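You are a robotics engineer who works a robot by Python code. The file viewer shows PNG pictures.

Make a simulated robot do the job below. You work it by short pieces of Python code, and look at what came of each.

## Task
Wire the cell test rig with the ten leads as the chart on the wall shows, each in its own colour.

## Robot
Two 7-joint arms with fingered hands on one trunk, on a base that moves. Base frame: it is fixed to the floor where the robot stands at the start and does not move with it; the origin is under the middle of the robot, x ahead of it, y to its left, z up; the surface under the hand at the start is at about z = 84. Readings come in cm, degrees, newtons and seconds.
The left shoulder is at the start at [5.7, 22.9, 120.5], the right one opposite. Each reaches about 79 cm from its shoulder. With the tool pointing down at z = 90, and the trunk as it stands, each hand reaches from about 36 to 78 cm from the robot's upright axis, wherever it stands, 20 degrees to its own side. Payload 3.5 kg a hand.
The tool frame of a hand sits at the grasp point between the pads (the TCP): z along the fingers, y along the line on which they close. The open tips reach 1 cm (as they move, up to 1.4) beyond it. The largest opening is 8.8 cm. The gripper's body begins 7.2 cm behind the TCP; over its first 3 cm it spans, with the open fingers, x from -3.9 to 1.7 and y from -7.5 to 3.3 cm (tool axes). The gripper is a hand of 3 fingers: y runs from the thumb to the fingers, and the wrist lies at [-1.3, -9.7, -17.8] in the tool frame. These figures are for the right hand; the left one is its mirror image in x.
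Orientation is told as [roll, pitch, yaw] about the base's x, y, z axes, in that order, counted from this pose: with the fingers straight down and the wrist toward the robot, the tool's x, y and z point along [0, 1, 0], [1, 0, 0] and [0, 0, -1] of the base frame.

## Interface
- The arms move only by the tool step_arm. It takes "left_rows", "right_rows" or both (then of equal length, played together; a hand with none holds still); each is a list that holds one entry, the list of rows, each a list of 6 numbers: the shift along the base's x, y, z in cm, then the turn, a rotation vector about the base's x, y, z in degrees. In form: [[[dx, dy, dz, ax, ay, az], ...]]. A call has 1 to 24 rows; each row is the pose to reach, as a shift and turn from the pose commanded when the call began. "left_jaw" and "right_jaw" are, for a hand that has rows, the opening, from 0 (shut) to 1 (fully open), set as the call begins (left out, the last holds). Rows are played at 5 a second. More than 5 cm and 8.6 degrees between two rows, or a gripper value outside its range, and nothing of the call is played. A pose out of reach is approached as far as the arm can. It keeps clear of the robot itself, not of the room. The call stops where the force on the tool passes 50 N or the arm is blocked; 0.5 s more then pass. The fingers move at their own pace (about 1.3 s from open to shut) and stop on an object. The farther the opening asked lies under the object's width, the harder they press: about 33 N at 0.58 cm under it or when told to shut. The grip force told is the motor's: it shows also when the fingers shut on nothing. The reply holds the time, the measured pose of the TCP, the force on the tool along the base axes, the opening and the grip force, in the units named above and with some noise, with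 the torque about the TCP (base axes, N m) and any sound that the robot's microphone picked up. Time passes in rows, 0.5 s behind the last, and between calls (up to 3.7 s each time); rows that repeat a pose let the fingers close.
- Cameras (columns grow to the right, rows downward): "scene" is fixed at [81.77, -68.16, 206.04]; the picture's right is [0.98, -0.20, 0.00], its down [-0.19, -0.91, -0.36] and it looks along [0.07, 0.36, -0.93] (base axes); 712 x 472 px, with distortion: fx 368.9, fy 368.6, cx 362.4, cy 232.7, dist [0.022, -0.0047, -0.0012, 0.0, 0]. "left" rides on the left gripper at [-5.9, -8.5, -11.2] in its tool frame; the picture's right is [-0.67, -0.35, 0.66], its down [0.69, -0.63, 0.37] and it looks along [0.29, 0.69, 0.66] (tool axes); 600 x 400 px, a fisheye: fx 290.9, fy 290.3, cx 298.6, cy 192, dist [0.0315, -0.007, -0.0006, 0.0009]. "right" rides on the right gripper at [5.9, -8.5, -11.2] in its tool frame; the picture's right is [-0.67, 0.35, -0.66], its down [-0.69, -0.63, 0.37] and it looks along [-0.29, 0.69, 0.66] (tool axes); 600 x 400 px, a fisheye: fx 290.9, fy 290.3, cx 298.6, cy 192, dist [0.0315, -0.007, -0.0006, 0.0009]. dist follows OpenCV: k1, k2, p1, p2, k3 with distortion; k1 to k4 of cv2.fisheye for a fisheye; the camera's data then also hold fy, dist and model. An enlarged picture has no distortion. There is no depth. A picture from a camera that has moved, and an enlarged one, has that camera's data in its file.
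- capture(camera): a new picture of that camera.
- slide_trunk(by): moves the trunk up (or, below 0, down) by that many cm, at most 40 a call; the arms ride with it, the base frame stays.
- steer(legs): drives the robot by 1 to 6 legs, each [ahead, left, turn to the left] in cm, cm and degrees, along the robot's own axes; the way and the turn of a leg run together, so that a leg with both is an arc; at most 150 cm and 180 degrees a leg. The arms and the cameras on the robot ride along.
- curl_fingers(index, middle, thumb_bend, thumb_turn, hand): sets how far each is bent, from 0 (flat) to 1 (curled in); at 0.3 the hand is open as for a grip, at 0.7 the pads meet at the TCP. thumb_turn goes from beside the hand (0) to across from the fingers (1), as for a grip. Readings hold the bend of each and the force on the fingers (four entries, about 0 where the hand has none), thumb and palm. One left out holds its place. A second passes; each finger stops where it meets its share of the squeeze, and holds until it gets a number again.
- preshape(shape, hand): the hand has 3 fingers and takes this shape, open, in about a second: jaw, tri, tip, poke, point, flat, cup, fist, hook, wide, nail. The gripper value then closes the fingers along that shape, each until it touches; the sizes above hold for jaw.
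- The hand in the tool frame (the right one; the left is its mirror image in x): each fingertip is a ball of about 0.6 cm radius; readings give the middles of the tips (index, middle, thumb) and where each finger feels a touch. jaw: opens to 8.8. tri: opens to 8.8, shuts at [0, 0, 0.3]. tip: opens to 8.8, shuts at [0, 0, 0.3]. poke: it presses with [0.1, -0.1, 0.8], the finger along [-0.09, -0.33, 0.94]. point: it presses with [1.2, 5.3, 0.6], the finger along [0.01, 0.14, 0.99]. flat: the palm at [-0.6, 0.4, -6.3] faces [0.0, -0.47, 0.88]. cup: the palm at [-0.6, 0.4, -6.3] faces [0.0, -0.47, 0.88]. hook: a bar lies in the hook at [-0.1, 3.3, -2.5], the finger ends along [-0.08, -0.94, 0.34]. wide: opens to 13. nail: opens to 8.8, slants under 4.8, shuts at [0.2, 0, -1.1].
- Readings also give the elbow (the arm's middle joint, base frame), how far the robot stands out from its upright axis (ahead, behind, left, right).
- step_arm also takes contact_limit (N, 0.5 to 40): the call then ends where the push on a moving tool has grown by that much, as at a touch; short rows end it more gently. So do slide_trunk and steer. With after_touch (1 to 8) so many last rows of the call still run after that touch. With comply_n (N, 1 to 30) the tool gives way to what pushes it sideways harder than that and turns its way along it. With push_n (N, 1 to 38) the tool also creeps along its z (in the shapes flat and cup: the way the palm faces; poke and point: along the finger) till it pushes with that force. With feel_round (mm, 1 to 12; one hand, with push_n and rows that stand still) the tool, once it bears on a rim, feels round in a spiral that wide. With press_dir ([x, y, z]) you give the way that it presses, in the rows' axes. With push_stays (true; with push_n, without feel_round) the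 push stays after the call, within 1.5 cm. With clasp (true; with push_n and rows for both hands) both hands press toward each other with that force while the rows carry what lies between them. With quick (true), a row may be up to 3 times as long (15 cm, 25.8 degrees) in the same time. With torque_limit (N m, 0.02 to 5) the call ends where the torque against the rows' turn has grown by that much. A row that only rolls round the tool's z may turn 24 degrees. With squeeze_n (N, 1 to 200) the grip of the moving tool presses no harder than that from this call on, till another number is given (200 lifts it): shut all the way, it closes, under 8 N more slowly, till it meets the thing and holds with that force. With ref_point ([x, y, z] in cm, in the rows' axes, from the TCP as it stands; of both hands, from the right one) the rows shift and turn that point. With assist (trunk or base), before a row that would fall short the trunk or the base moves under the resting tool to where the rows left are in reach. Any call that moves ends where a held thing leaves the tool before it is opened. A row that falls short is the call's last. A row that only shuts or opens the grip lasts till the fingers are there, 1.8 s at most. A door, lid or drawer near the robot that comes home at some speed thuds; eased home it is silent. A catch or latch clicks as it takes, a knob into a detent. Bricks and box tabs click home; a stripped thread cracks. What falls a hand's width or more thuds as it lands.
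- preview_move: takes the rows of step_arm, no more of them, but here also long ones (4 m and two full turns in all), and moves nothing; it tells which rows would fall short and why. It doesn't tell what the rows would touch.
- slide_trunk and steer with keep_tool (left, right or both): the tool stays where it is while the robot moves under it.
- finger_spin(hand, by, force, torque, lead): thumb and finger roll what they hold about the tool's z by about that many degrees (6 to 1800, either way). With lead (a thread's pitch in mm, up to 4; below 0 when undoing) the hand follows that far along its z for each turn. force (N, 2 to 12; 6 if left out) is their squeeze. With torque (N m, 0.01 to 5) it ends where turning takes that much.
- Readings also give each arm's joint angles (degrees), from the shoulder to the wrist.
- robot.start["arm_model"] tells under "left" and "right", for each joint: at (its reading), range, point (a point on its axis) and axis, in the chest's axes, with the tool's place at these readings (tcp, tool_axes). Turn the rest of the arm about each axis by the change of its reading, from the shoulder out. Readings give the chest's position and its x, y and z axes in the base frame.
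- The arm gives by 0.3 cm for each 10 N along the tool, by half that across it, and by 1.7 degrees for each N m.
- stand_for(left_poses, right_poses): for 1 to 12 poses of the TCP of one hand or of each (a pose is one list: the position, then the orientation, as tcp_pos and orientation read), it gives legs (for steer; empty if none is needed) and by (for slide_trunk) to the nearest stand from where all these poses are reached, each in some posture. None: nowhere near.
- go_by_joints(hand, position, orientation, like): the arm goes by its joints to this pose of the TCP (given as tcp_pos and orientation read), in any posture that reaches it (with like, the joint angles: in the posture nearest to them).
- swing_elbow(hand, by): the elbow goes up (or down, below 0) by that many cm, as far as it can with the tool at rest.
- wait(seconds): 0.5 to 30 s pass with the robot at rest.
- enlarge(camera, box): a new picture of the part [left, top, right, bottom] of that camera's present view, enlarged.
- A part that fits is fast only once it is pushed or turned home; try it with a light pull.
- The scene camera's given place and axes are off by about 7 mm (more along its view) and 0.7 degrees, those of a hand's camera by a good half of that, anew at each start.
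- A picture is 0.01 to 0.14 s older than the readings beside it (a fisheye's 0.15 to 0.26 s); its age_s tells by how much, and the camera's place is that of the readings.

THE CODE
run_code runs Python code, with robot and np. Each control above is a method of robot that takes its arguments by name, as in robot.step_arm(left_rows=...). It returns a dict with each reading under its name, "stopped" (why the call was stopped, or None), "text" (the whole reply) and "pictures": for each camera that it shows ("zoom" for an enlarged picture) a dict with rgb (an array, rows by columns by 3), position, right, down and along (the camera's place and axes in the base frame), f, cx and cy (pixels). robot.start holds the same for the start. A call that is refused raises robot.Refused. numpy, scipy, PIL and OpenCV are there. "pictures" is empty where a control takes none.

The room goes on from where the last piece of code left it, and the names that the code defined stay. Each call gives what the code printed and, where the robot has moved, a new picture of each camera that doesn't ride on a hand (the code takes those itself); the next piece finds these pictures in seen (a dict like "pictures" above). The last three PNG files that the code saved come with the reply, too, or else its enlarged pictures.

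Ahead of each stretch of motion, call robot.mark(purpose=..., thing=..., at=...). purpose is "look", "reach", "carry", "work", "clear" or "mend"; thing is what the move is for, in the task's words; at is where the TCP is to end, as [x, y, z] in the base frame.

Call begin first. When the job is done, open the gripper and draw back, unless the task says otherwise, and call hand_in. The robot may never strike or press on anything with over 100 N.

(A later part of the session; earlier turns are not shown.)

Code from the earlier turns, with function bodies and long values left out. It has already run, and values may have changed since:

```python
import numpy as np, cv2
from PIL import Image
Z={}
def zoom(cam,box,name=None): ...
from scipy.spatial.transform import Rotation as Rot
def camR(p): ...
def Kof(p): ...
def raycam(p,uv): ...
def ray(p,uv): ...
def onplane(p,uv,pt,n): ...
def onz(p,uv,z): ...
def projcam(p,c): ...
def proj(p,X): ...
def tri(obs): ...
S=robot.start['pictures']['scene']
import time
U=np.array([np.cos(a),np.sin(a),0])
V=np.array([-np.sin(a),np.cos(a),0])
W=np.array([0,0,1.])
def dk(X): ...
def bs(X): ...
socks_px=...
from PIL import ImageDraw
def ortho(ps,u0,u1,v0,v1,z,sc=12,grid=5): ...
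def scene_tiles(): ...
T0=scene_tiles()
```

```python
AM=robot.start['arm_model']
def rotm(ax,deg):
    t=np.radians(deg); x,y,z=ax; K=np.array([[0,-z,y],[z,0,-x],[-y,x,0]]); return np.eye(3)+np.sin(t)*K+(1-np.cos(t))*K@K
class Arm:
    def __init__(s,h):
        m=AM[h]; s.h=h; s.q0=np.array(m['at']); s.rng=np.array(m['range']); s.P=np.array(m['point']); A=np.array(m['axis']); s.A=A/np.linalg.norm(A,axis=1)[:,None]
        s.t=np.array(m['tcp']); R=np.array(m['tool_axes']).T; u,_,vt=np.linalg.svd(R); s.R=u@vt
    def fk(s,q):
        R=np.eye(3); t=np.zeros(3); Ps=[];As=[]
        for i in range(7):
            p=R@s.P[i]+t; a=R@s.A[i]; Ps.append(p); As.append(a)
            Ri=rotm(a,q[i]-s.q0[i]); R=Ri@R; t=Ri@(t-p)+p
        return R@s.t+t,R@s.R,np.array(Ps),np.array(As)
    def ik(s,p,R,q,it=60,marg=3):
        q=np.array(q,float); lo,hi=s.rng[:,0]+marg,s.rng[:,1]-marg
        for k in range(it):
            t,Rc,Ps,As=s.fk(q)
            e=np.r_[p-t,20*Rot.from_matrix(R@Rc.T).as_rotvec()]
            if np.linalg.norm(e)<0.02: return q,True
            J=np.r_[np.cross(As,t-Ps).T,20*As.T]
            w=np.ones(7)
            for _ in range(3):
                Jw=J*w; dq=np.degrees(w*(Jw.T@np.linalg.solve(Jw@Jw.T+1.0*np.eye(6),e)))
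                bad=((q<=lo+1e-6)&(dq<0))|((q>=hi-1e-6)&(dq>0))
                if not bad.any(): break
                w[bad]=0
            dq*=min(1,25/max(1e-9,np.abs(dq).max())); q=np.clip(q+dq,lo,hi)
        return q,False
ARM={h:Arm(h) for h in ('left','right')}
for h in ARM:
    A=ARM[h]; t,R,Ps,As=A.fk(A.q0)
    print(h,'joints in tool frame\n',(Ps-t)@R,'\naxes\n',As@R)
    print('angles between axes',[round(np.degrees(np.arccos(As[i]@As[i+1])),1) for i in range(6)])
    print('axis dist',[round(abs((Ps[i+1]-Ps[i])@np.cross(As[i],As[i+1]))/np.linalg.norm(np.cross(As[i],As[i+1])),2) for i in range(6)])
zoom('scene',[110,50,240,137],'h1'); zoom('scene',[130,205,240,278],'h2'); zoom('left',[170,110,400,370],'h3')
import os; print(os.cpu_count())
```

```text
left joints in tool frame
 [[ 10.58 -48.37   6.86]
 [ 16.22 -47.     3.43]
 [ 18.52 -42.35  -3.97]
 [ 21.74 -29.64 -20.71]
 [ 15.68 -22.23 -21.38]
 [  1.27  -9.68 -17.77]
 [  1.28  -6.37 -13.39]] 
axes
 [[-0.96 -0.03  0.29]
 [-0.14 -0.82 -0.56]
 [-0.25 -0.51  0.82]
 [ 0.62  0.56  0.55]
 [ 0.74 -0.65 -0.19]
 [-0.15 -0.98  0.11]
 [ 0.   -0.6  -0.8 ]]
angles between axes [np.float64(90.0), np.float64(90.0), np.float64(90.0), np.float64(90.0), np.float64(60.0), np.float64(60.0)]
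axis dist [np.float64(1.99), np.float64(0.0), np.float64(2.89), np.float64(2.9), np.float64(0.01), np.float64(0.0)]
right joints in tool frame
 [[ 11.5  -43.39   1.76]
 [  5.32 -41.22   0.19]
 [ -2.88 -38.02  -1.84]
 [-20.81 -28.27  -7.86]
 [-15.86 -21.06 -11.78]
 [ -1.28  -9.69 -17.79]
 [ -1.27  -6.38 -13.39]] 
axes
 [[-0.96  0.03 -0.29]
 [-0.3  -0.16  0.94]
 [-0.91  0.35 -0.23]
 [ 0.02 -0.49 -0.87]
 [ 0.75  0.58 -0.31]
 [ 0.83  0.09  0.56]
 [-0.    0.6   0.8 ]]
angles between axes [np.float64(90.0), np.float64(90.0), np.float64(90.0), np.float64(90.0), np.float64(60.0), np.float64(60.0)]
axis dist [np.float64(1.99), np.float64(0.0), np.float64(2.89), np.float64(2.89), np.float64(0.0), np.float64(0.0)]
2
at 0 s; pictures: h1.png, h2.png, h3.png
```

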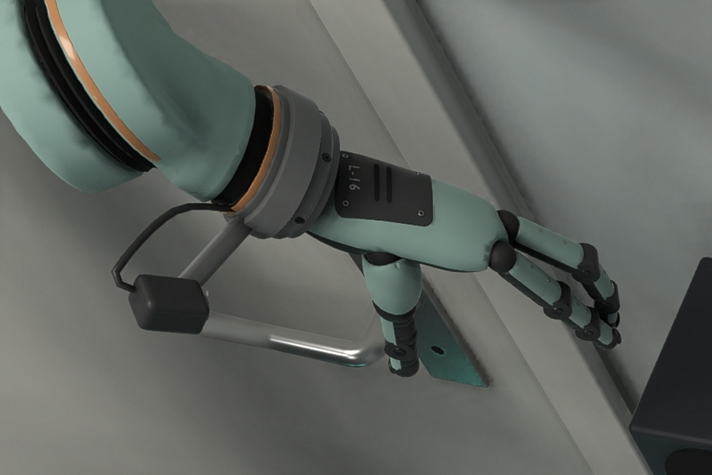

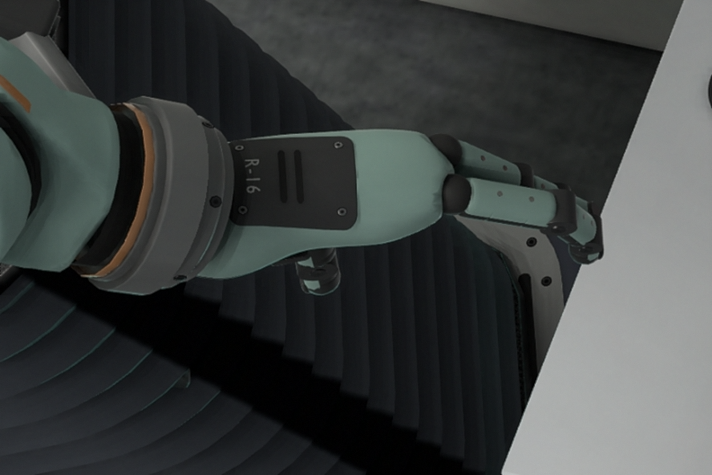

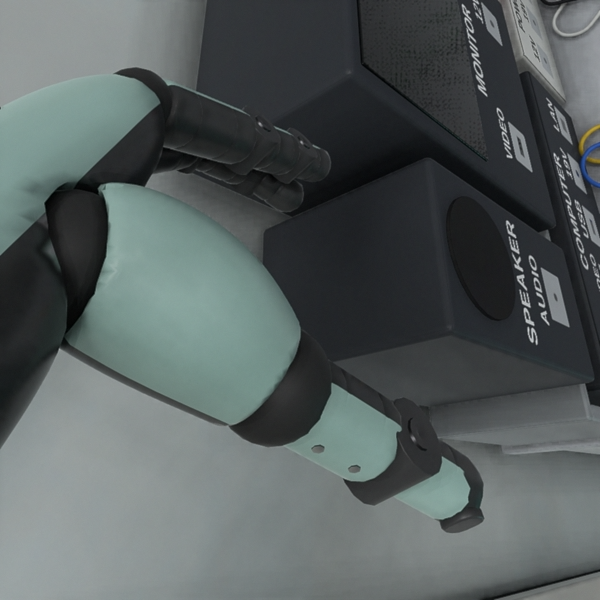

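```python
def dirphi(phi): 
    f=np.radians(phi); return V*np.cos(f)-U*np.sin(f)
def toolR(s,phi,th):
    d=dirphi(phi); t=np.radians(th); x=s*(d*np.cos(t)+W*np.sin(t)); z=d*np.sin(t)-W*np.cos(t); return np.c_[x,np.cross(z,x),z]
CH0=np.array(robot.start['chest position'])-np.array([0.26,-0.08,0]); CA0=np.array(robot.start['chest axes']).T
def chest_at(u,v,hd=0,dz=0):
    Rz=rotm([0,0,1],65.7+hd); return bs([u,v,0])+Rz@CH0+W*dz, Rz@CA0
rs=np.random.RandomState(0)
def sols(h,p,R,ch,n=12):
    A=ARM[h]; c,Rc=ch; out=[]
    for i in range(n):
        q=A.rng[:,0]+rs.rand(7)*(A.rng[:,1]-A.rng[:,0]); q[0]=rs.uniform(20,140); q[1]=rs.uniform(10,110); q[2]=rs.uniform(-120,30)
        q,ok=A.ik(Rc.T@(p-c),Rc.T@R,q,it=40,marg=5)
        if ok: out.append(q)
    return out
t0=time.time()
ch=chest_at(80,-35,0,-5)
for name,pos,phi in [('ins',(105,29,87.5),0),('ins',(80,29,87.5),0),('ins',(125,29,87.5),0),('pick',(102,-1,85),85),('pick',(90,2,85),170),('pick',(70,2,85),170),('pick',(110,2,85),170),('pick',(100,5,85),215)]:
    ss=sols('right',bs(pos),toolR(1,phi,40),ch)
    print(name,pos,phi,len(ss))
    for q in ss[:5]: print('   ',q.round(0),dk(ch[0]+ch[1]@ARM['right'].fk(q)[2][3]).round(0))
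print(time.time()-t0)
for i in range(3):
    p=robot.capture(camera='right')['pictures']['right']; print(p['position'].tolist(),p['along'].tolist())
```

```text
ins (105, 29, 87.5) 0 9
    [ 100.   41. -116.   83. -151.   90.  -25.] [112.   0. 117.]
    [ 110.   34. -135.   82. -134.   75.  -12.] [107.   1. 121.]
    [ 100.   41. -116.   83. -151.   90.  -25.] [112.   0. 117.]
    [  98.   42. -113.   83. -154.   92.  -27.] [112.   0. 117.]
    [  64.   40.  -58.   83.   58. -121. -167.] [116.  -3. 102.]
ins (80, 29, 87.5) 0 9
    [ 109.   -9. -142.   36.  129.  -87. -163.] [ 87.  -3. 113.]
    [ 74. -12. -30.  36. 118. 118. -74.] [ 90.  -4. 101.]
    [ 105.   -6. -127.   36. -121.   94.  -36.] [ 89.  -2. 112.]
    [ 76.  -9. -39.  36. 128. 119. -72.] [ 91.  -4. 102.]
    [ 82.  -4. -61.  36. 153. 119. -64.] [ 92.  -2. 104.]
ins (125, 29, 87.5) 0 9
    [ 41.  43. -16.  79.  31. -96. 148.] [121. -11.  96.]
    [ 53.  60. -49.  80.  48. -90. 167.] [126. -10. 104.]
    [  43.   12.   24.   79.  126.   85. -118.] [108.  -9.  90.]
    [106.   3. 142.  80. -55. -10.   9.] [ 96.   1. 115.]
    [ 102.   59. -134.   80.   67.  -59. -167.] [120.  -4. 120.]
pick (102, -1, 85) 85 2
    [-14.  60.  -5. 139.  61. -50.  73.] [130. -35.  97.]
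    [-13.  64.  -7. 139.  58. -46.  76.] [131. -35.  99.]
pick (90, 2, 85) 170 8
    [ 107.   44. -137.   94. -150.  -58.  -66.] [113.  -1. 121.]
    [  35.   22.  -14.   93.  137. -136.   32.] [113. -13.  89.]
    [  39.   33.  -27.   93. -121.  116.  122.] [117. -11.  92.]
    [ 106.   45. -135.   94. -152.  -58.  -64.] [113.  -1. 120.]
    [ 104.   48. -130.   94. -159.  -57.  -59.] [115.  -1. 119.]
pick (70, 2, 85) 170 7
    [ 60.  17. -53.  78. 123. -84.  13.] [105.  -4.  96.]
    [ 104.   20. -120.   78. -156.  -47.  -48.] [101.   1. 116.]
    [ 104.   20. -120.   78. -157.  -47.  -48.] [101.   2. 116.]
    [  43.  -14.   -9.   77.  104. -137.   31.] [ 94. -12.  90.]
    [ 105.   20. -122.   78.    2.   48.  105.] [100.   1. 117.]
pick (110, 2, 85) 170 8
    [  81.   74. -107.   84.  -49.   88.   83.] [127. -10. 115.]
    [ 101.   65. -142.   83.  -24.   84.   67.] [123.  -6. 120.]
    [ 54.  73. -66.  83. -74. 101.  92.] [129. -13. 108.]
    [  34.   59.  -26.   82. -109.  126.   91.] [127. -16.  99.]
    [ 100.   65. -140.   83. -157.  -84.  -64.] [123.  -6. 119.]
pick (100, 5, 85) 215 6
    [  69.   42.  -69.   68. -114.  140.   57.] [116.  -3. 105.]
    [100. -16. 129.  68.   4. 156. -32.] [ 89.  -3. 109.]
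    [  87.   44. -103.   68.  -77.  118.   59.] [114.  -0. 112.]
    [ 99. -17. 128.  68.   3. 158. -34.] [ 88.  -3. 109.]
    [  74.   44.  -78.   68. -103.  133.   59.] [116.  -2. 106.]
1.3530709743499756
[39.53, -23.0, 129.78] [0.6931, -0.2844, -0.6625]
[39.53, -23.0, 129.78] [0.6931, -0.2844, -0.6625]
[39.53, -23.0, 129.78] [0.6931, -0.2844, -0.6625]
at 0 s; pictures: none, as the robot has not moved
```

```python
print('tops',dk(onplane(S,[(254,123),(229,128),(337,152),(420,171)],V*30.6,V)))
LAST=robot.start
def pose_of(r,h):
    return np.array(r[h+'_tcp_pos'],float), Rot.from_euler('xyz',r[h+'_orientation'],degrees=True).as_matrix()@RB
RB=np.array([[0,1,0],[1,0,0],[0,0,-1.]]).T
CAL=[]
def keep(p,cam,tag):
    p=dict(p); p['cam']=cam; p['tag']=tag; return p
for nm in ['r1','r2','r3','p1','p2','p3','p4','p5']: CAL.append(keep(Z[nm],'right','start'))
for nm in ['d1','d2','d3']: CAL.append(keep(Z[nm],'scene','start'))
for box in ([10,0,110,100],[100,0,200,100],[170,0,270,100],[240,0,340,100]): CAL.append(keep(zoom('right',box),'right','start'))
for box in ([360,190,460,290],[340,110,440,210],[320,30,420,130],[290,0,390,100]): CAL.append(keep(zoom('left',box),'left','start'))
robot.mark(purpose='reach',thing='the leads on the desk',at=list(bs([109,12,118.5])))
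r=robot.steer(legs=[[-26.9,-36.2,65.7]]); LAST=r
print(r['text'])
b=r['robot x, y, heading']; print(dk([b[0],b[1],0]),b[2])
```

```text
tops [[ 57.59  30.6  119.14]
 [ 48.32  30.6  114.13]
 [ 81.51  30.6  112.62]
 [106.68  30.6  111.05]]
clock: 3.5
left_tcp_pos: [12.1, 9.36, 123.76]
left_orientation: [0.0, 0.1, 67.4]
left_wrist_force: [-0.6, 1.0, -0.7]
left_moment: [-0.01, 0.0, 0.01]
left_gripper_width: 8.78
left_gripper_force: 0.1
left_shape: jaw
left_bend: [0.3, 0.3, 0.3, 0.97]
left_finger forces: [0.0, 0.1, 0.0, 0.1, 0.0, 0.1]
left_fingertips: [[-0.5, 4.91, 0.16], [0.92, 5.05, 0.27], [-0.02, -5.02, 0.06]]
left_joint angles: [151.1, 47.3, -121.7, 90.4, 132.3, -67.6, 79.8]
left_elbow: [-19.47, -10.13, 144.52]
right_tcp_pos: [42.98, -9.04, 118.65]
right_orientation: [0.0, 0.2, 67.4]
right_wrist_force: [-0.4, 0.1, 0.3]
right_moment: [0.01, 0.0, 0.0]
right_gripper_width: 8.76
right_gripper_force: 0.0
right_shape: jaw
right_bend: [0.3, 0.3, 0.3, 0.97]
right_finger forces: [0.0, 0.0, 0.0, 0.0, 0.0, 0.0]
right_fingertips: [[0.49, 4.88, 0.23], [-0.93, 4.97, 0.22], [0.02, -4.99, 0.18]]
right_joint angles: [87.2, 88.0, -48.6, 113.7, -126.1, 101.2, -162.4]
right_elbow: [50.96, -43.19, 126.74]
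trunk travel left (down, up): [-25.0, 20.5]
robot x, y, heading: [-2.26, -42.32, 67.4]
stands out: [59.6, 25.5, 35.8, 56.2]
chest position: [-1.8, -41.72, 117.37]
chest axes: [[0.3824, 0.9168, -0.1152], [-0.9229, 0.385, -0.0001], [0.0442, 0.1064, 0.9933]]
cut short: leg 1
[ 15.36 -39.5    0.  ] 67.4
at 3 s; pictures: scene, 045_zoom.png, 046_zoom.png, 047_zoom.png
```

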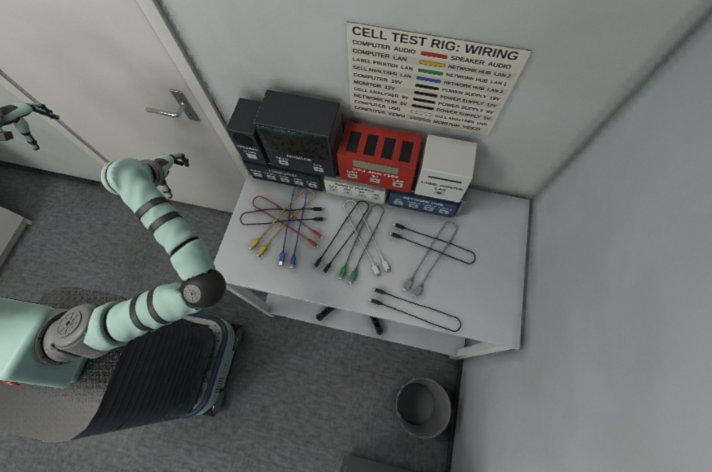

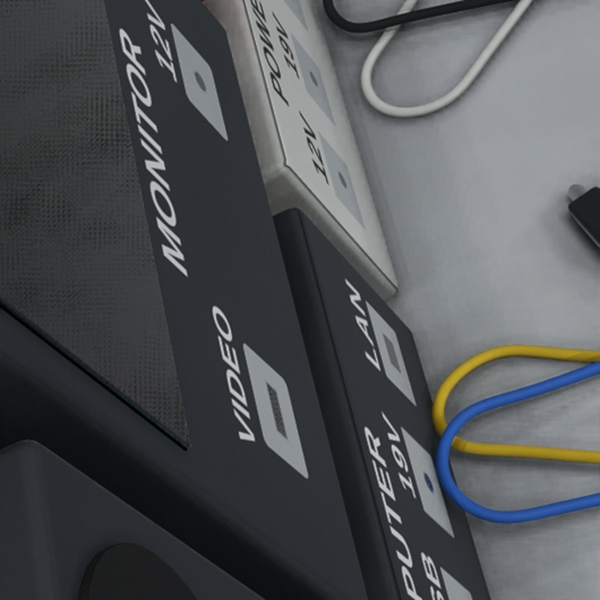

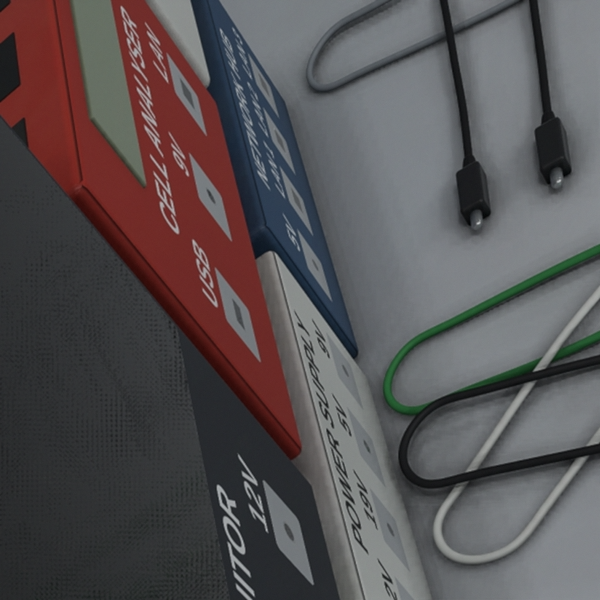

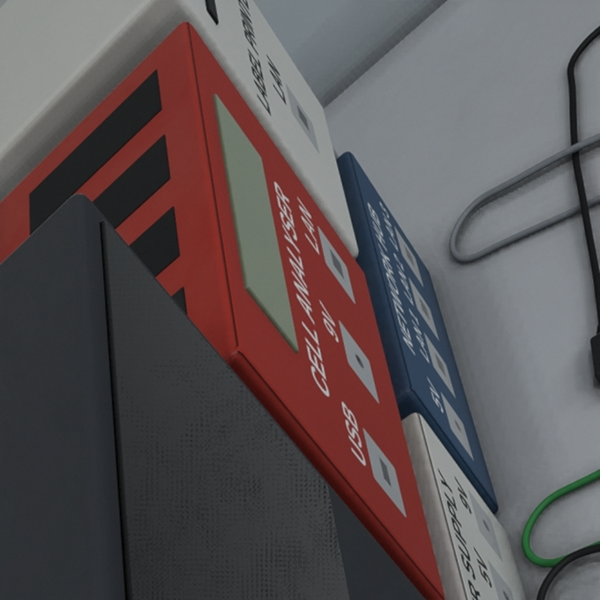

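```python
print(r['stopped'],[k for k in r.keys()][-8:], r.get('cut short'))
def cap(c,name=None):
    p=robot.capture(camera=c)['pictures'][c]
    if name: Image.fromarray(p['rgb']).save(name+'.png'); Z[name]=p
    return p
cap('left','left1'); cap('right','right1'); zoom('scene',[0,250,330,470],'f1')
```

```text
None ['right_elbow', 'trunk travel left (down, up)', 'robot x, y, heading', 'stands out', 'chest position', 'chest axes', 'cut short', 'pictures'] leg 1
at 3 s; pictures: left1.png, right1.png, f1.png
```

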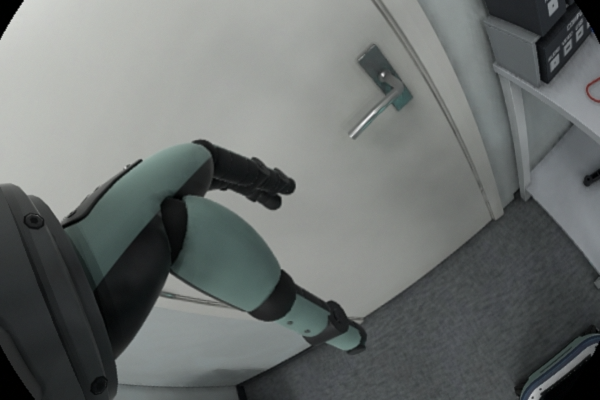

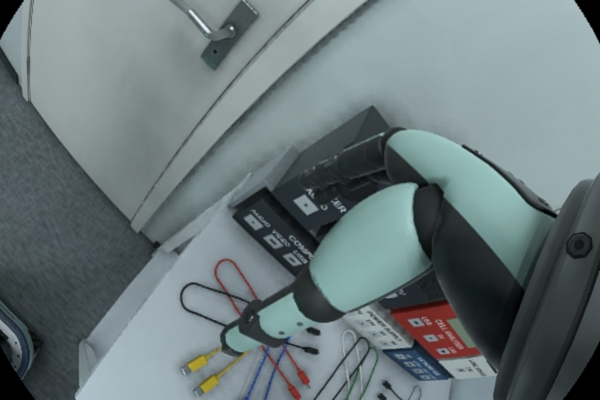

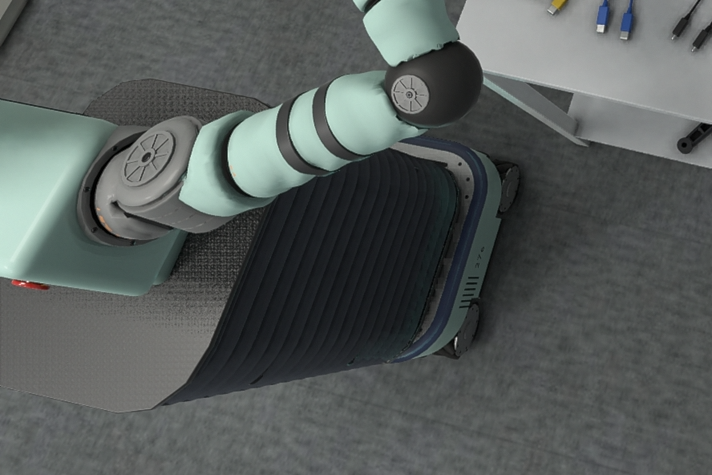

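```python
for box in ([230,185,330,285],[330,290,500,400]): CAL.append(keep(zoom('right',box),'right','mid'))
CAL.append(keep(zoom('left',[520,0,600,80]),'left','mid'))
def base_dk(r=None):
    b=(r or LAST)['robot x, y, heading']; d=dk([b[0],b[1],0]); return d[0],d[1],b[2]-65.7
def leg_to(u,v,hd=0):
    u0,v0,h0=base_dk(); th=np.radians(hd-h0); mid=np.radians(90+h0)+th/2
    k=1 if abs(th)<1e-6 else (th/2)/np.sin(th/2)
    du,dv=u-u0,v-v0
    return [float(k*(du*np.cos(mid)+dv*np.sin(mid))),float(k*(-du*np.sin(mid)+dv*np.cos(mid))),float(hd-h0)]
lg=leg_to(80,-37.3); print(lg)
r=robot.steer(legs=[lg]); LAST=r
print(r['text']); print(base_dk())
cap('left','left2'); cap('right','right2')
```

```text
[1.241427452170155, -64.6723879224324, -1.7000000000000028]
clock: 7.6
left_tcp_pos: [73.52, -16.03, 123.68]
left_orientation: [0.1, 0.1, 65.6]
left_wrist_force: [0.4, -0.2, 0.5]
left_moment: [0.02, -0.01, -0.01]
left_gripper_width: 8.78
left_gripper_force: 0.1
left_shape: jaw
left_bend: [0.3, 0.3, 0.3, 0.97]
left_finger forces: [0.1, 0.1, 0.1, 0.0, 0.0, 0.1]
left_fingertips: [[-0.5, 4.91, 0.16], [0.92, 5.05, 0.27], [-0.02, -5.02, 0.06]]
left_joint angles: [151.1, 47.3, -121.7, 90.4, 132.3, -67.7, 79.8]
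left_elbow: [41.17, -34.27, 144.56]
right_tcp_pos: [104.01, -35.27, 118.49]
right_orientation: [0.2, 0.2, 65.5]
right_wrist_force: [0.5, 0.0, -0.7]
right_moment: [-0.03, 0.03, -0.03]
right_gripper_width: 8.76
right_gripper_force: 0.0
right_shape: jaw
right_bend: [0.3, 0.3, 0.3, 0.97]
right_finger forces: [0.1, 0.0, 0.0, 0.1, 0.1, 0.0]
right_fingertips: [[0.49, 4.88, 0.23], [-0.93, 4.97, 0.22], [0.02, -4.99, 0.18]]
right_joint angles: [87.1, 88.1, -48.6, 113.7, -126.0, 101.1, -162.4]
right_elbow: [110.51, -69.97, 126.62]
trunk travel left (down, up): [-25.0, 20.5]
robot x, y, heading: [57.48, -67.0, 65.5]
stands out: [59.5, 25.5, 35.5, 56.5]
chest position: [57.95, -66.41, 117.37]
chest axes: [[0.4105, 0.9047, -0.1145], [-0.9105, 0.4134, 0.0019], [0.049, 0.1035, 0.9934]]
(np.float64(79.95892236754769), np.float64(-37.410174201953176), -0.20000000000000284)
at 8 s; pictures: scene, left2.png, right2.png
```

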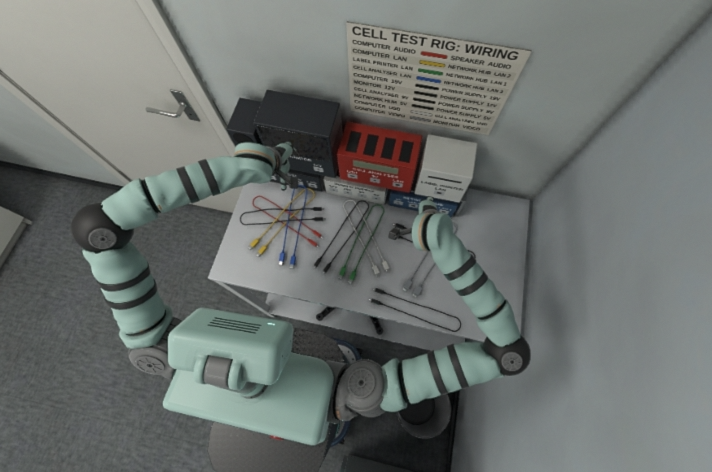

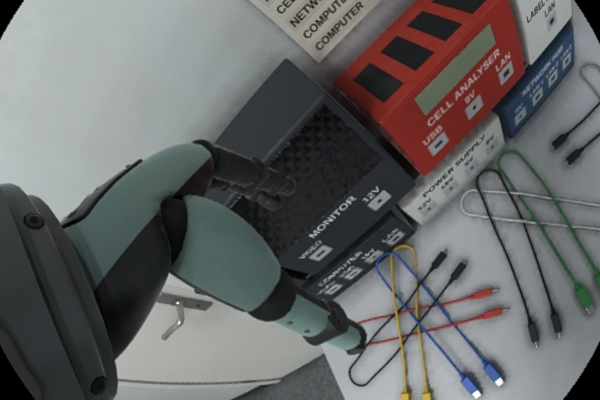

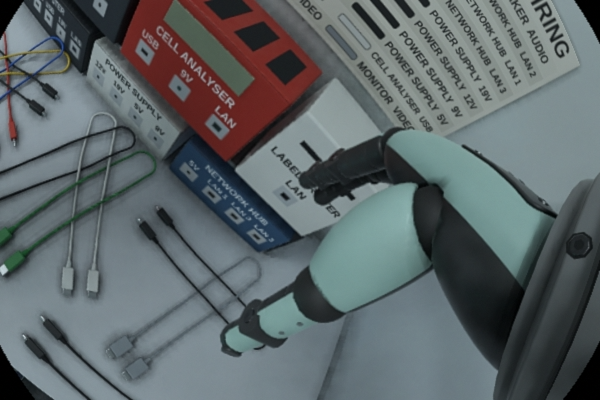

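```python
import glob
SK={k:onplane(Z[im],[uv],V*(29.6 if not k[:2] in('pc','ps','hu') else 30.9),V)[0] for k,(im,uv) in socks_px.items()}
UPPER=[k for k in SK if k[:2] not in('pc','ps','hu')]
def zoom_at(cam,base,X,half=50):
    uv=proj(base,X)[0]; h,w=base['rgb'].shape[:2]
    if cam=='scene': hx,hy=59,39
    else: hx=hy=half
    x=int(np.clip(uv[0],hx,w-hx)); y=int(np.clip(uv[1],hy,h-hy))
    return zoom(cam,[x-hx,y-hy,x+hx,y+hy])
def rectify(p,O,e1,e2,w,h,sc):
    a=(np.arange(int(w*sc))+0.5)/sc-w/2; b=h/2-(np.arange(int(h*sc))+0.5)/sc
    aa,bb=np.meshgrid(a,b); X=O+aa.reshape(-1,1)*e1+bb.reshape(-1,1)*e2
    uv=proj(p,X).astype(np.float32)
    return cv2.remap(p['rgb'],uv[:,0].reshape(aa.shape),uv[:,1].reshape(aa.shape),cv2.INTER_LINEAR,borderValue=(255,0,255))
def find_hole(p,O,w=5.0,h=4.6,sc=30):
    im=rectify(p,O,U,W,w,h,sc); g=cv2.GaussianBlur(im.astype(np.float32).mean(2),(0,0),0.8)
    best=None
    for thr in np.linspace(g.min()+5,g.max()-5,24):
        n,lab,st,ce=cv2.connectedComponentsWithStats((g<thr).astype(np.uint8))
        for i in range(1,n):
            x,y,ww,hh,ar=st[i]
            if x<8 or y<8 or x+ww>g.shape[1]-8 or y+hh>g.shape[0]-8: continue
            if not(0.28*sc<hh<1.15*sc and 0.28*sc<ww<1.8*sc and ar>0.72*ww*hh and ww>0.8*hh): continue
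            m=(lab==i).astype(np.uint8)
            ring=(cv2.dilate(m,np.ones((23,23)))>0)&~(cv2.dilate(m,np.ones((9,9)))>0)
            hi=np.median(g[ring]); lo=np.percentile(g[m>0],25)
            if hi-lo<15: continue
            sc_=g[ring].std()/(hi-lo)+abs(thr-(hi+lo)/2)/(hi-lo)*0.3
            if best is None or sc_<best[0]: best=(sc_,m,hi,lo,ww/sc,hh/sc)
    if best is None or best[0]>0.25: return None,im
    s_,m,hi,lo,ww,hh=best
    wgt=np.clip((hi-g)/(hi-lo),0,1); wgt=np.clip((wgt-0.25)/0.5,0,1)*(cv2.dilate(m,np.ones((7,7)))>0)
    yy,xx=np.mgrid[:g.shape[0],:g.shape[1]]; cx=(wgt*xx).sum()/wgt.sum(); cy=(wgt*yy).sum()/wgt.sum()
    X=O+U*((cx+0.5)/sc-w/2)+W*(h/2-(cy+0.5)/sc)
    im=im.copy(); cv2.drawMarker(im,(int(round(cx)),int(round(cy))),(255,0,0),cv2.MARKER_CROSS,7)
    return (X,ww,hh,s_),im
def sheet(ims,cols,name,labels=None):
    h=max(i.shape[0] for i in ims); w=max(i.shape[1] for i in ims); rows=(len(ims)+cols-1)//cols
    out=np.zeros((rows*h,cols*w,3),np.uint8)
    for k,i in enumerate(ims):
        y,x=(k//cols)*h,(k%cols)*w; out[y:y+i.shape[0],x:x+i.shape[1]]=i
        if labels: cv2.putText(out,labels[k],(x+2,y+12),cv2.FONT_HERSHEY_SIMPLEX,0.4,(255,255,0),1)
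    Image.fromarray(out).save(name+'.png')
VIEWS={('right','start'):Z['right0'],('left','start'):Z['left0'],('right','mid'):Z['right1'],('left','mid'):Z['left1'],('right','2'):Z['right2'],('left','2'):Z['left2'],('scene','start'):S}
for c in ('left','right'):
    for k in SK:
        uv=proj(Z[c+'2'],SK[k])[0]
        if 5<uv[0]<595 and 5<uv[1]<395: CAL.append(keep(zoom_at(c,Z[c+'2'],SK[k]),c,'2'))
OBS=[];ims=[];labs=[]
for (c,tag),base in VIEWS.items():
    for k in SK:
        cand=[]
        for p in CAL:
            if p['cam']==c and p['tag']==tag and (SK[k]-p['position'])@p['along']>0:
                uv=proj(p,SK[k])[0]; h,w=p['rgb'].shape[:2]; m=min(uv[0],w-uv[0],uv[1],h-uv[1])
                if m>25: cand.append((p['f']+m,p))
        if not cand: continue
        p=max(cand,key=lambda t:t[0])[1]
        res,im=find_hole(p,SK[k])
        if res:
            d=res[0]-base['position']; OBS.append(dict(cam=c,tag=tag,k=k,d=camR(base)@d/np.linalg.norm(d),size=res[1:]))
            ims.append(im); labs.append('%d %s %s'%(len(OBS)-1,c[0]+tag[:1],k))
print(len(OBS)); sheet(ims,10,'holes',labs)
for f in glob.glob('*_zoom.png'): os.remove(f)
```

```text
85
at 8 s; pictures: holes.png
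```

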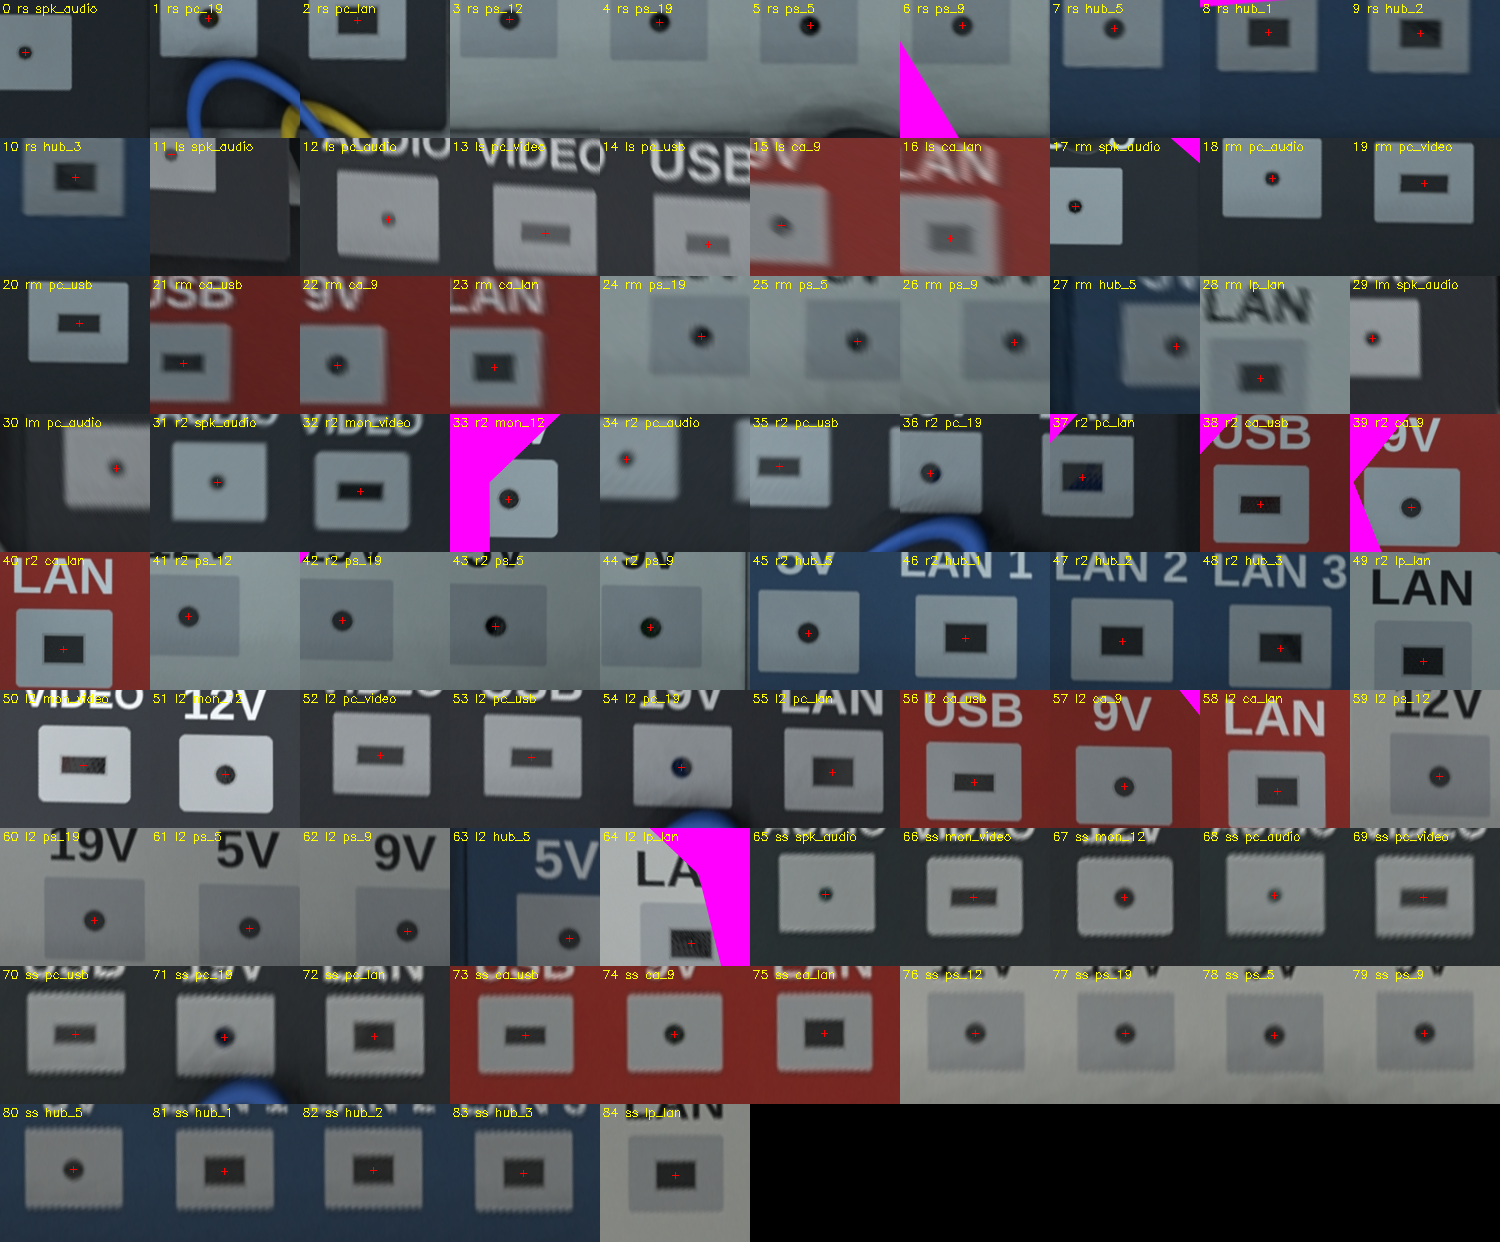

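```python
from scipy.optimize import least_squares
KEYS=list(SK); CAMS=['scene','left','right']
DELTA={c:np.zeros(6) for c in CAMS}
def ba(verbose=True,sp=0.03,sr=0.06):
    vk=[k for k in VIEWS if k[0]!='scene']; nv=len(vk)
    oc=np.array([CAMS.index(o['cam']) for o in OBS]); ok=np.array([KEYS.index(o['k']) for o in OBS])
    ov=np.array([vk.index((o['cam'],o['tag'])) if o['cam']!='scene' else nv for o in OBS])
    od=np.array([o['d'] for o in OBS]); oR=np.array([camR(VIEWS[(o['cam'],o['tag'])]) for o in OBS]); oP=np.array([VIEWS[(o['cam'],o['tag'])]['position'] for o in OBS])
    sg=np.array([0.0002 if o['cam']=='scene' else 0.0006 for o in OBS])
    def f(x):
        dc=x[:18].reshape(3,6); P=x[18:18+3*len(KEYS)].reshape(-1,3); dv=np.r_[x[18+3*len(KEYS):].reshape(-1,6),np.zeros((1,6))]
        dd=dc[oc]+dv[ov]
        c=np.einsum('nij,nj->ni',oR,P[ok]-oP)-dd[:,:3]
        d=Rot.from_rotvec(np.radians(dd[:,3:])).apply(od)
        e=(c/np.linalg.norm(c,axis=1)[:,None]-d)/sg[:,None]
        pr=np.r_[dc[0]/np.array([.5,.5,.8,.5,.5,.5]),dc[1]/0.3,dc[2]/0.3]
        lo=P[[i for i,k in enumerate(KEYS) if k not in UPPER],2]
        return np.r_[e.ravel(),pr,(dv[:-1]/np.array([sp]*3+[sr]*3)).ravel()]
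    x0=np.r_[np.concatenate([DELTA[c] for c in CAMS]),np.concatenate([SK[k] for k in KEYS]),np.zeros(6*nv)]
    s=least_squares(f,x0,loss='soft_l1',f_scale=2.0)
    x=s.x; cov=np.linalg.inv(s.jac.T@s.jac); sd=np.sqrt(np.diag(cov))
    for i,c in enumerate(CAMS): DELTA[c]=x[6*i:6*i+6]
    for i,k in enumerate(KEYS): SK[k]=x[18+3*i:21+3*i]
    e=np.linalg.norm(s.fun[:3*len(OBS)].reshape(-1,3),axis=1)
    if verbose:
        print('rms',np.sqrt((e**2).mean()),'worst',[(OBS[i]['cam'],OBS[i]['tag'],OBS[i]['k'],round(e[i],1)) for i in np.argsort(-e)[:4]])
        for i,c in enumerate(CAMS): print(c,DELTA[c].round(3).tolist(),sd[6*i:6*i+6])
        if verbose>1:
            for i,k in enumerate(KEYS): print(k,dk(SK[k]),sd[18+3*i:21+3*i])
            for k,dv in zip(vk,x[18+3*len(KEYS):].reshape(-1,6)): print(k,dv)
ba(2)
def fix(p,cam,base):
    R=camR(base); d=DELTA[cam]; Q=R.T@Rot.from_rotvec(np.radians(d[3:])).as_matrix()@R
    q=dict(p); q['position']=np.array(base['position'])+R.T@d[:3]
    M=camR(p)@Q.T; q['right'],q['down'],q['along']=M
    return q
```

```text
rms 0.33365199359176445 worst [('right', 'start', 'spk_audio', np.float64(1.1)), ('right', 'mid', 'lp_lan', np.float64(0.9)), ('right', '2', 'spk_audio', np.float64(0.8)), ('right', 'mid', 'spk_audio', np.float64(0.8))]
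scene [0.228, 0.305, -0.703, 0.06, -0.127, 0.798] [0.21 0.23 0.26 0.1  0.09 0.06]
left [-0.027, -0.232, 0.001, -0.182, -0.438, 0.076] [0.17 0.12 0.17 0.09 0.09 0.07]
right [0.346, 0.069, 0.761, -0.294, -0.027, 0.005] [0.17 0.1  0.17 0.07 0.09 0.06]
spk_audio [ 51.41  30.85 100.65] [0.06 0.05 0.25]
mon_video [ 62.5   30.69 100.7 ] [0.06 0.08 0.26]
mon_12 [ 74.55  30.55 100.65] [0.06 0.07 0.25]
pc_audio [49.88 30.86 88.13] [0.06 0.06 0.25]
pc_video [55.11 30.81 88.09] [0.06 0.06 0.25]
pc_usb [60.34 30.74 88.09] [0.06 0.06 0.25]
pc_19 [65.57 30.66 88.1 ] [0.06 0.06 0.25]
pc_lan [70.79 30.61 88.08] [0.06 0.06 0.25]
ca_usb [ 86.1   30.42 100.61] [0.06 0.06 0.25]
ca_9 [ 93.64  30.32 100.62] [0.07 0.07 0.25]
ca_lan [101.17  30.22 100.61] [0.07 0.07 0.25]
ps_12 [78.73 30.5  88.07] [0.06 0.06 0.25]
ps_19 [83.96 30.44 88.06] [0.06 0.06 0.25]
ps_5 [89.18 30.37 88.04] [0.07 0.07 0.26]
ps_9 [94.41 30.3  88.04] [0.07 0.07 0.26]
hub_5 [102.45  30.21  88.04] [0.08 0.08 0.26]
hub_1 [107.88  30.14  88.02] [0.08 0.09 0.27]
hub_2 [113.31  30.07  88.03] [0.09 0.09 0.28]
hub_3 [118.74  30.    88.01] [0.1  0.09 0.28]
lp_lan [114.74  30.06 100.58] [0.09 0.08 0.26]
('right', 'start') [-0.    0.01 -0.02 -0.03 -0.   -0.  ]
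('left', 'start') [ 0.01 -0.01  0.02 -0.02  0.   -0.  ]
('right', 'mid') [ 0.01  0.01  0.01  0.03 -0.02  0.05]
('left', 'mid') [ 0.    0.01  0.01 -0.04 -0.04  0.04]
('right', '2') [-0.01 -0.02  0.01 -0.    0.03 -0.05]
('left', '2') [-0.01 -0.01 -0.03  0.05  0.02 -0.03]
at 8 s; pictures: none, as the robot has not moved
```

```python
a=np.radians(-25.02); U=np.array([np.cos(a),np.sin(a),0]); V=np.array([-np.sin(a),np.cos(a),0]); D=np.array([U,V,W]); HD=64.98
def base_dk(r=None):
    b=(r or LAST)['robot x, y, heading']; d=dk([b[0],b[1],0]); return float(d[0]),float(d[1]),float(b[2]-HD)
for k in KEYS: print(k,dk(SK[k]),np.median([o['size'][:2] for o in OBS if o['k']==k],axis=0))
print(base_dk())
def zfix(cam,base,X,half=50): return fix(zoom_at(cam,base,X,half),cam,base)
pa=zfix('right',Z['right2'],bs([104.3,22.5,85])); pb=zfix('left',Z['left2'],bs([104.3,22.5,85]),30); pc=zfix('scene',S,bs([104.3,22.5,85]))
for n,p in (('a',pa),('b',pb),('c',pc)): Image.fromarray(np.clip(p['rgb']*1.5,0,255).astype(np.uint8)).save(n+'.png')
```

```text
spk_audio [ 51.02  31.5  100.65] [0.47 0.43]
mon_video [ 62.11  31.47 100.7 ] [1.5  0.57]
mon_12 [ 74.16  31.49 100.65] [0.67 0.67]
pc_audio [49.49 31.48 88.13] [0.5 0.5]
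pc_video [54.72 31.5  88.09] [1.6  0.62]
pc_usb [59.95 31.49 88.09] [1.4  0.63]
pc_19 [65.18 31.48 88.1 ] [0.68 0.67]
pc_lan [70.4  31.5  88.08] [1.33 0.95]
ca_usb [ 85.71  31.5  100.61] [1.35 0.6 ]
ca_9 [ 93.25  31.49 100.62] [0.67 0.67]
ca_lan [100.78  31.48 100.61] [1.33 0.93]
ps_12 [78.35 31.49 88.07] [0.7  0.67]
ps_19 [83.57 31.49 88.06] [0.67 0.63]
ps_5 [88.79 31.49 88.04] [0.7  0.67]
ps_9 [94.02 31.49 88.04] [0.7  0.67]
hub_5 [102.07  31.49  88.04] [0.7  0.67]
hub_1 [107.49  31.5   88.02] [1.33 0.93]
hub_2 [112.92  31.49  88.03] [1.33 0.93]
hub_3 [118.35  31.49  88.01] [1.37 0.93]
lp_lan [114.35  31.5  100.58] [1.35 0.93]
(80.42270688823506, -36.402453444363196, 0.519999999999996)
at 8 s; pictures: a.png, b.png, c.png
```

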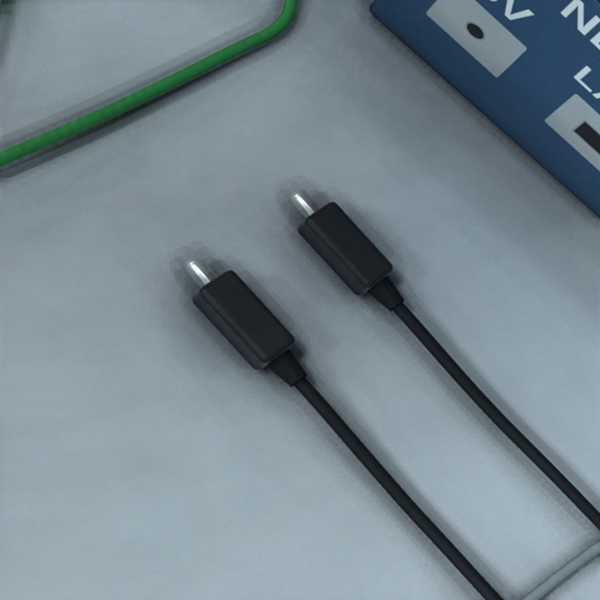

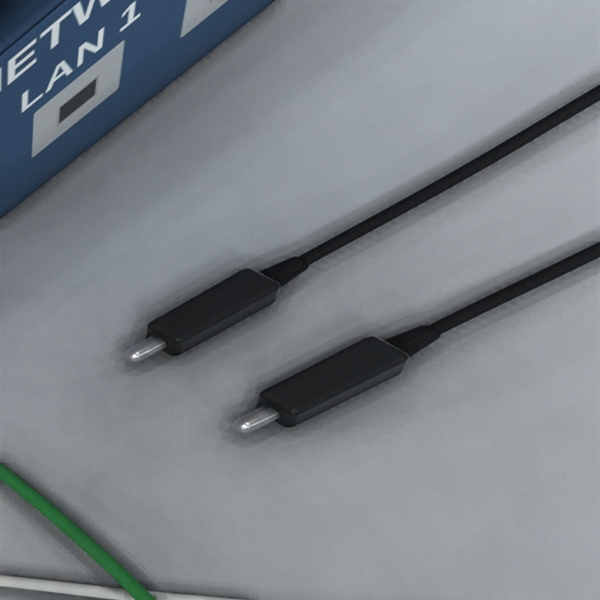

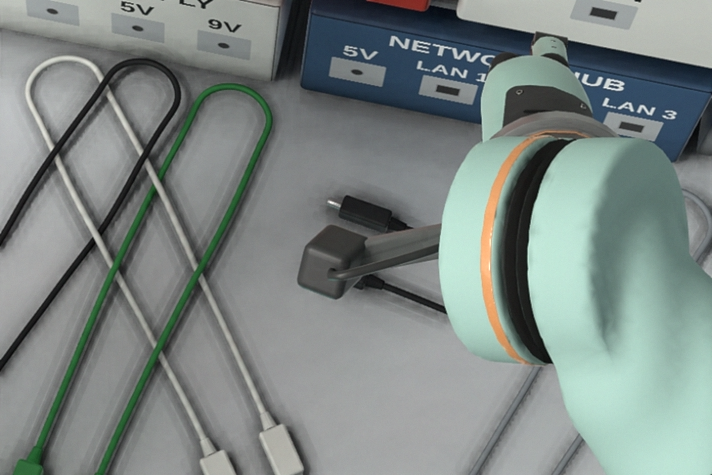

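```python
from scipy.ndimage import map_coordinates
def fib(n):
    i=np.arange(n)+0.5; z=1-2*i/n; ph=i*2.399963; r=np.sqrt(1-z*z); return np.c_[r*np.cos(ph),r*np.sin(ph),z]
SPH=np.r_[fib(60),np.eye(3),-np.eye(3)]; SG=np.array([[i,j,k] for i in(-1,1) for j in(-1,1) for k in(-1,1)])
CIRC=np.c_[np.zeros(28),np.cos(np.arange(28)*np.pi/14),np.sin(np.arange(28)*np.pi/14)]
def rbox(c,h,r): return ((np.array(c)+SG*(np.array(h)-r))[:,None]+r*SPH[None]).reshape(-1,3)
# dims: L,W,H, tipL,tipW,tipH, reliefL, r1, r2
DIM={'dc':[2.9,1.3,1.2,1.0,0.55,0.55,1.0,0.38,0.25],'aud':[2.9,1.1,1.1,1.4,0.35,0.35,1.0,0.38,0.25],'lan':[3.0,1.6,1.2,1.4,1.17,0.8,1.0,0.38,0.25],
     'usb':[3.0,1.6,0.9,1.2,1.2,0.45,1.0,0.38,0.25],'vid':[3.0,2.0,1.0,1.0,1.4,0.45,1.0,0.38,0.25]}
def parts(t,dm=None):
    L,Wd,H,tl,tw,th,rl,r1,r2=DIM[t] if dm is None else dm
    body=rbox([-L/2,0,0],[L/2,Wd/2,H/2],0.15)
    if t in('dc','aud'): tip=np.r_[CIRC*tw/2,CIRC*tw/2+[tl-tw*0.4,0,0],CIRC*tw*0.38+[tl-tw*0.14,0,0],CIRC*tw*0.2+[tl,0,0]]
    else:
        q=np.array([[0,1,1],[0,1,-1],[0,-1,1],[0,-1,-1.]]); tip=np.r_[q*[0,tw/2,th/2],q*[0,tw/2,th/2]+[tl-0.1,0,0],q*[0,tw/2-0.08,th/2-0.08]+[tl,0,0]]
    rel=np.r_[CIRC*r1+[-L,0,0],CIRC*r2+[-L-rl,0,0]]
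    return [body,tip,rel]
def outline(p,t,X,R,dm=None,step=3):
    P=parts(t,dm); uvs=[proj(p,X+q@R.T) for q in P]
    hs=[cv2.convexHull(u.astype(np.float32),returnPoints=False)[:,0] for u in uvs]; out=[]
    for j,(u,h) in enumerate(zip(uvs,hs)):
        pts=u[h]; nx=np.roll(pts,-1,0); seg=np.linalg.norm(nx-pts,axis=1); cs=np.r_[0,np.cumsum(seg)]; c=pts.mean(0)
        for s in np.arange(0,cs[-1],step):
            i=min(np.searchsorted(cs,s,'right')-1,len(h)-1); f=(s-cs[i])/max(seg[i],1e-9); pt=pts[i]*(1-f)+nx[i]*f
            n=np.array([nx[i,1]-pts[i,1],pts[i,0]-nx[i,0]])/max(seg[i],1e-9)
            if n@(pt-c)<0: n=-n
            if any(cv2.pointPolygonTest(uvs[k][hs[k]].astype(np.float32),(float(pt[0]),float(pt[1])),True)>-2.5 for k in range(3) if k!=j): continue
            out.append((j,h[i],h[(i+1)%len(h)],f,pt[0],pt[1],n[0],n[1]))
    return np.array(out)
def smooth(p):
    if '_sm' not in p: p['_sm']=cv2.GaussianBlur(np.sqrt(p['rgb'].astype(np.float32)+4)*16,(0,0),0.9)
    return p['_sm']
def search(p,o,rad):
    im=smooth(p); ts=np.arange(-rad-1,rad+1.01,0.5)
    xs=o[:,4,None]+o[:,6,None]*ts; ys=o[:,5,None]+o[:,7,None]*ts
    pr=np.stack([sum(map_coordinates(im[...,c],[ys+k*o[:,6,None],xs-k*o[:,7,None]],order=1,mode='nearest') for k in(-1,0,1))/3 for c in range(3)],-1)
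    g=np.linalg.norm(pr[:,4:]-pr[:,:-4],axis=2); tt=ts[2:-2]
    i=np.argmax(g*np.exp(-0.5*(tt/(rad*0.9))**2),1); r=np.arange(len(o))
    for _ in range(2):
        i=np.clip(i,1,len(tt)-2); i=i+(g[r,i+1]>g[r,i]).astype(int)-(g[r,i-1]>g[r,i]).astype(int)
    i=np.clip(i,1,len(tt)-2); den=g[r,i-1]-2*g[r,i]+g[r,i+1]; off=np.where(den<-1e-6,0.5*(g[r,i-1]-g[r,i+1])/np.minimum(den,-1e-6),0)
    h,w=im.shape[:2]; ins=(o[:,4]>3)&(o[:,5]>3)&(o[:,4]<w-4)&(o[:,5]<h-4)
    return tt[i]+0.5*np.clip(off,-1,1),np.clip((g[r,i]-5)/15,0,1)*ins
def Rplug(phi,pitch=0,roll=0):
    d=dirphi(phi); return np.c_[d,np.cross(W,d),W]@Rot.from_euler('YX',[-pitch,roll],degrees=True).as_matrix()
def plug_angles(R):
    d=dk(R[:,0]); phi=np.degrees(np.arctan2(-d[0],d[1])); pit=np.degrees(np.arcsin(d[2])); M=Rplug(phi,pit).T@R
    return np.array([phi,pit,np.degrees(np.arctan2(M[2,1],M[1,1]))])
def fitplug(ps,t,X,R,sig=(1,1,1,10,10,20),dims=(),rads=(0.4,0.3,0.2,0.12,0.08,0.06),mask=None):
    X0=np.array(X,float); R0=R.copy(); x=np.zeros(6+len(dims)); dm0=np.array(DIM[t],float); dims=list(dims)
    def st(x):
        dm=dm0.copy(); dm[dims]+=x[6:]; return X0+R0@x[:3],R0@Rot.from_rotvec(np.radians(x[3:6])).as_matrix(),dm
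    for rd in rads:
        Xc,Rc,dm=st(x); data=[]
        for p in ps:
            sc=p['f']/np.linalg.norm(Xc-p['position']); o=outline(p,t,Xc,Rc,dm,step=max(2,sc*0.07))
            if mask is not None: o=o[mask(p,o)]
            if len(o)==0: continue
            off,w=search(p,o,max(2,rd*sc)); data.append((p,o,o[:,4:6]+o[:,6:8]*off[:,None],w,sc))
        def f(x):
            Xc,Rc,dm=st(x); P=parts(t,dm); off=np.cumsum([0]+[len(q) for q in P]); A=np.concatenate(P); res=[]
            for p,o,tg,w,sc in data:
                b=off[o[:,0].astype(int)]; q=A[b+o[:,1].astype(int)]*(1-o[:,3:4])+A[b+o[:,2].astype(int)]*o[:,3:4]
                e=((proj(p,Xc+q@Rc.T)-tg)*o[:,6:8]).sum(1)/max(0.7,sc*0.015)
                c=max(1.0,rd*8); res.append(w*np.sign(e)*c*np.sqrt(np.log1p((e/c)**2)))
            return np.r_[np.concatenate(res),3*x[:6]/np.array(sig),x[6:]/0.2]
        s=least_squares(f,x,max_nfev=12,x_scale=np.r_[[.1]*3,[2]*3,[.1]*len(dims)],diff_step=None); x=s.x
    Xc,Rc,dm=st(x); ww=np.concatenate([d[3] for d in data]); e=np.abs(s.fun[:len(ww)])
    return Xc,Rc,dm,float(((e<0.9)&(ww>0.3)).mean())
def overlay(p,t,X,R,dm=None,size=330,span=7.0,gain=1.5):
    sc=p['f']/np.linalg.norm(X-p['position']); c=proj(p,X-R[:,0]*1.2)[0]; k=size/(span*sc)
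    M=np.array([[k,0,size/2-k*c[0]],[0,k,size/2-k*c[1]]]); im=cv2.warpAffine(p['rgb'],M,(size,size),flags=cv2.INTER_CUBIC)
    im=(255*np.clip(im/255.*gain,0,1)**0.8).astype(np.uint8)
    for o in outline(p,t,X,R,dm,step=max(1,5/k)):
        x,y=M@[o[4],o[5],1]
        if 0<=x<size-1 and 0<=y<size-1: im[int(round(y)),int(round(x))]=(255,0,255)
    return im
def bestview(ps,X):
    best=None
    for p in ps:
        if (X-p['position'])@p['along']<=0: continue
        uv=proj(p,X)[0]; h,w=p['rgb'].shape[:2]; m=min(uv[0],w-uv[0],uv[1],h-uv[1])
        if best is None or m>best[0]: best=(m,p)
    return best[1]
T0f=[fix(p,'scene',S) for p in T0]
ortho(T0f,44,136,-11,34,85.6,sc=15).save('top.png')
Xa=tri([(pa,(214,279)),(pb,(270,410))])[0]; print(dk(Xa))
```

```text
[102.13  20.72  84.57]
at 8 s; pictures: top.png
```

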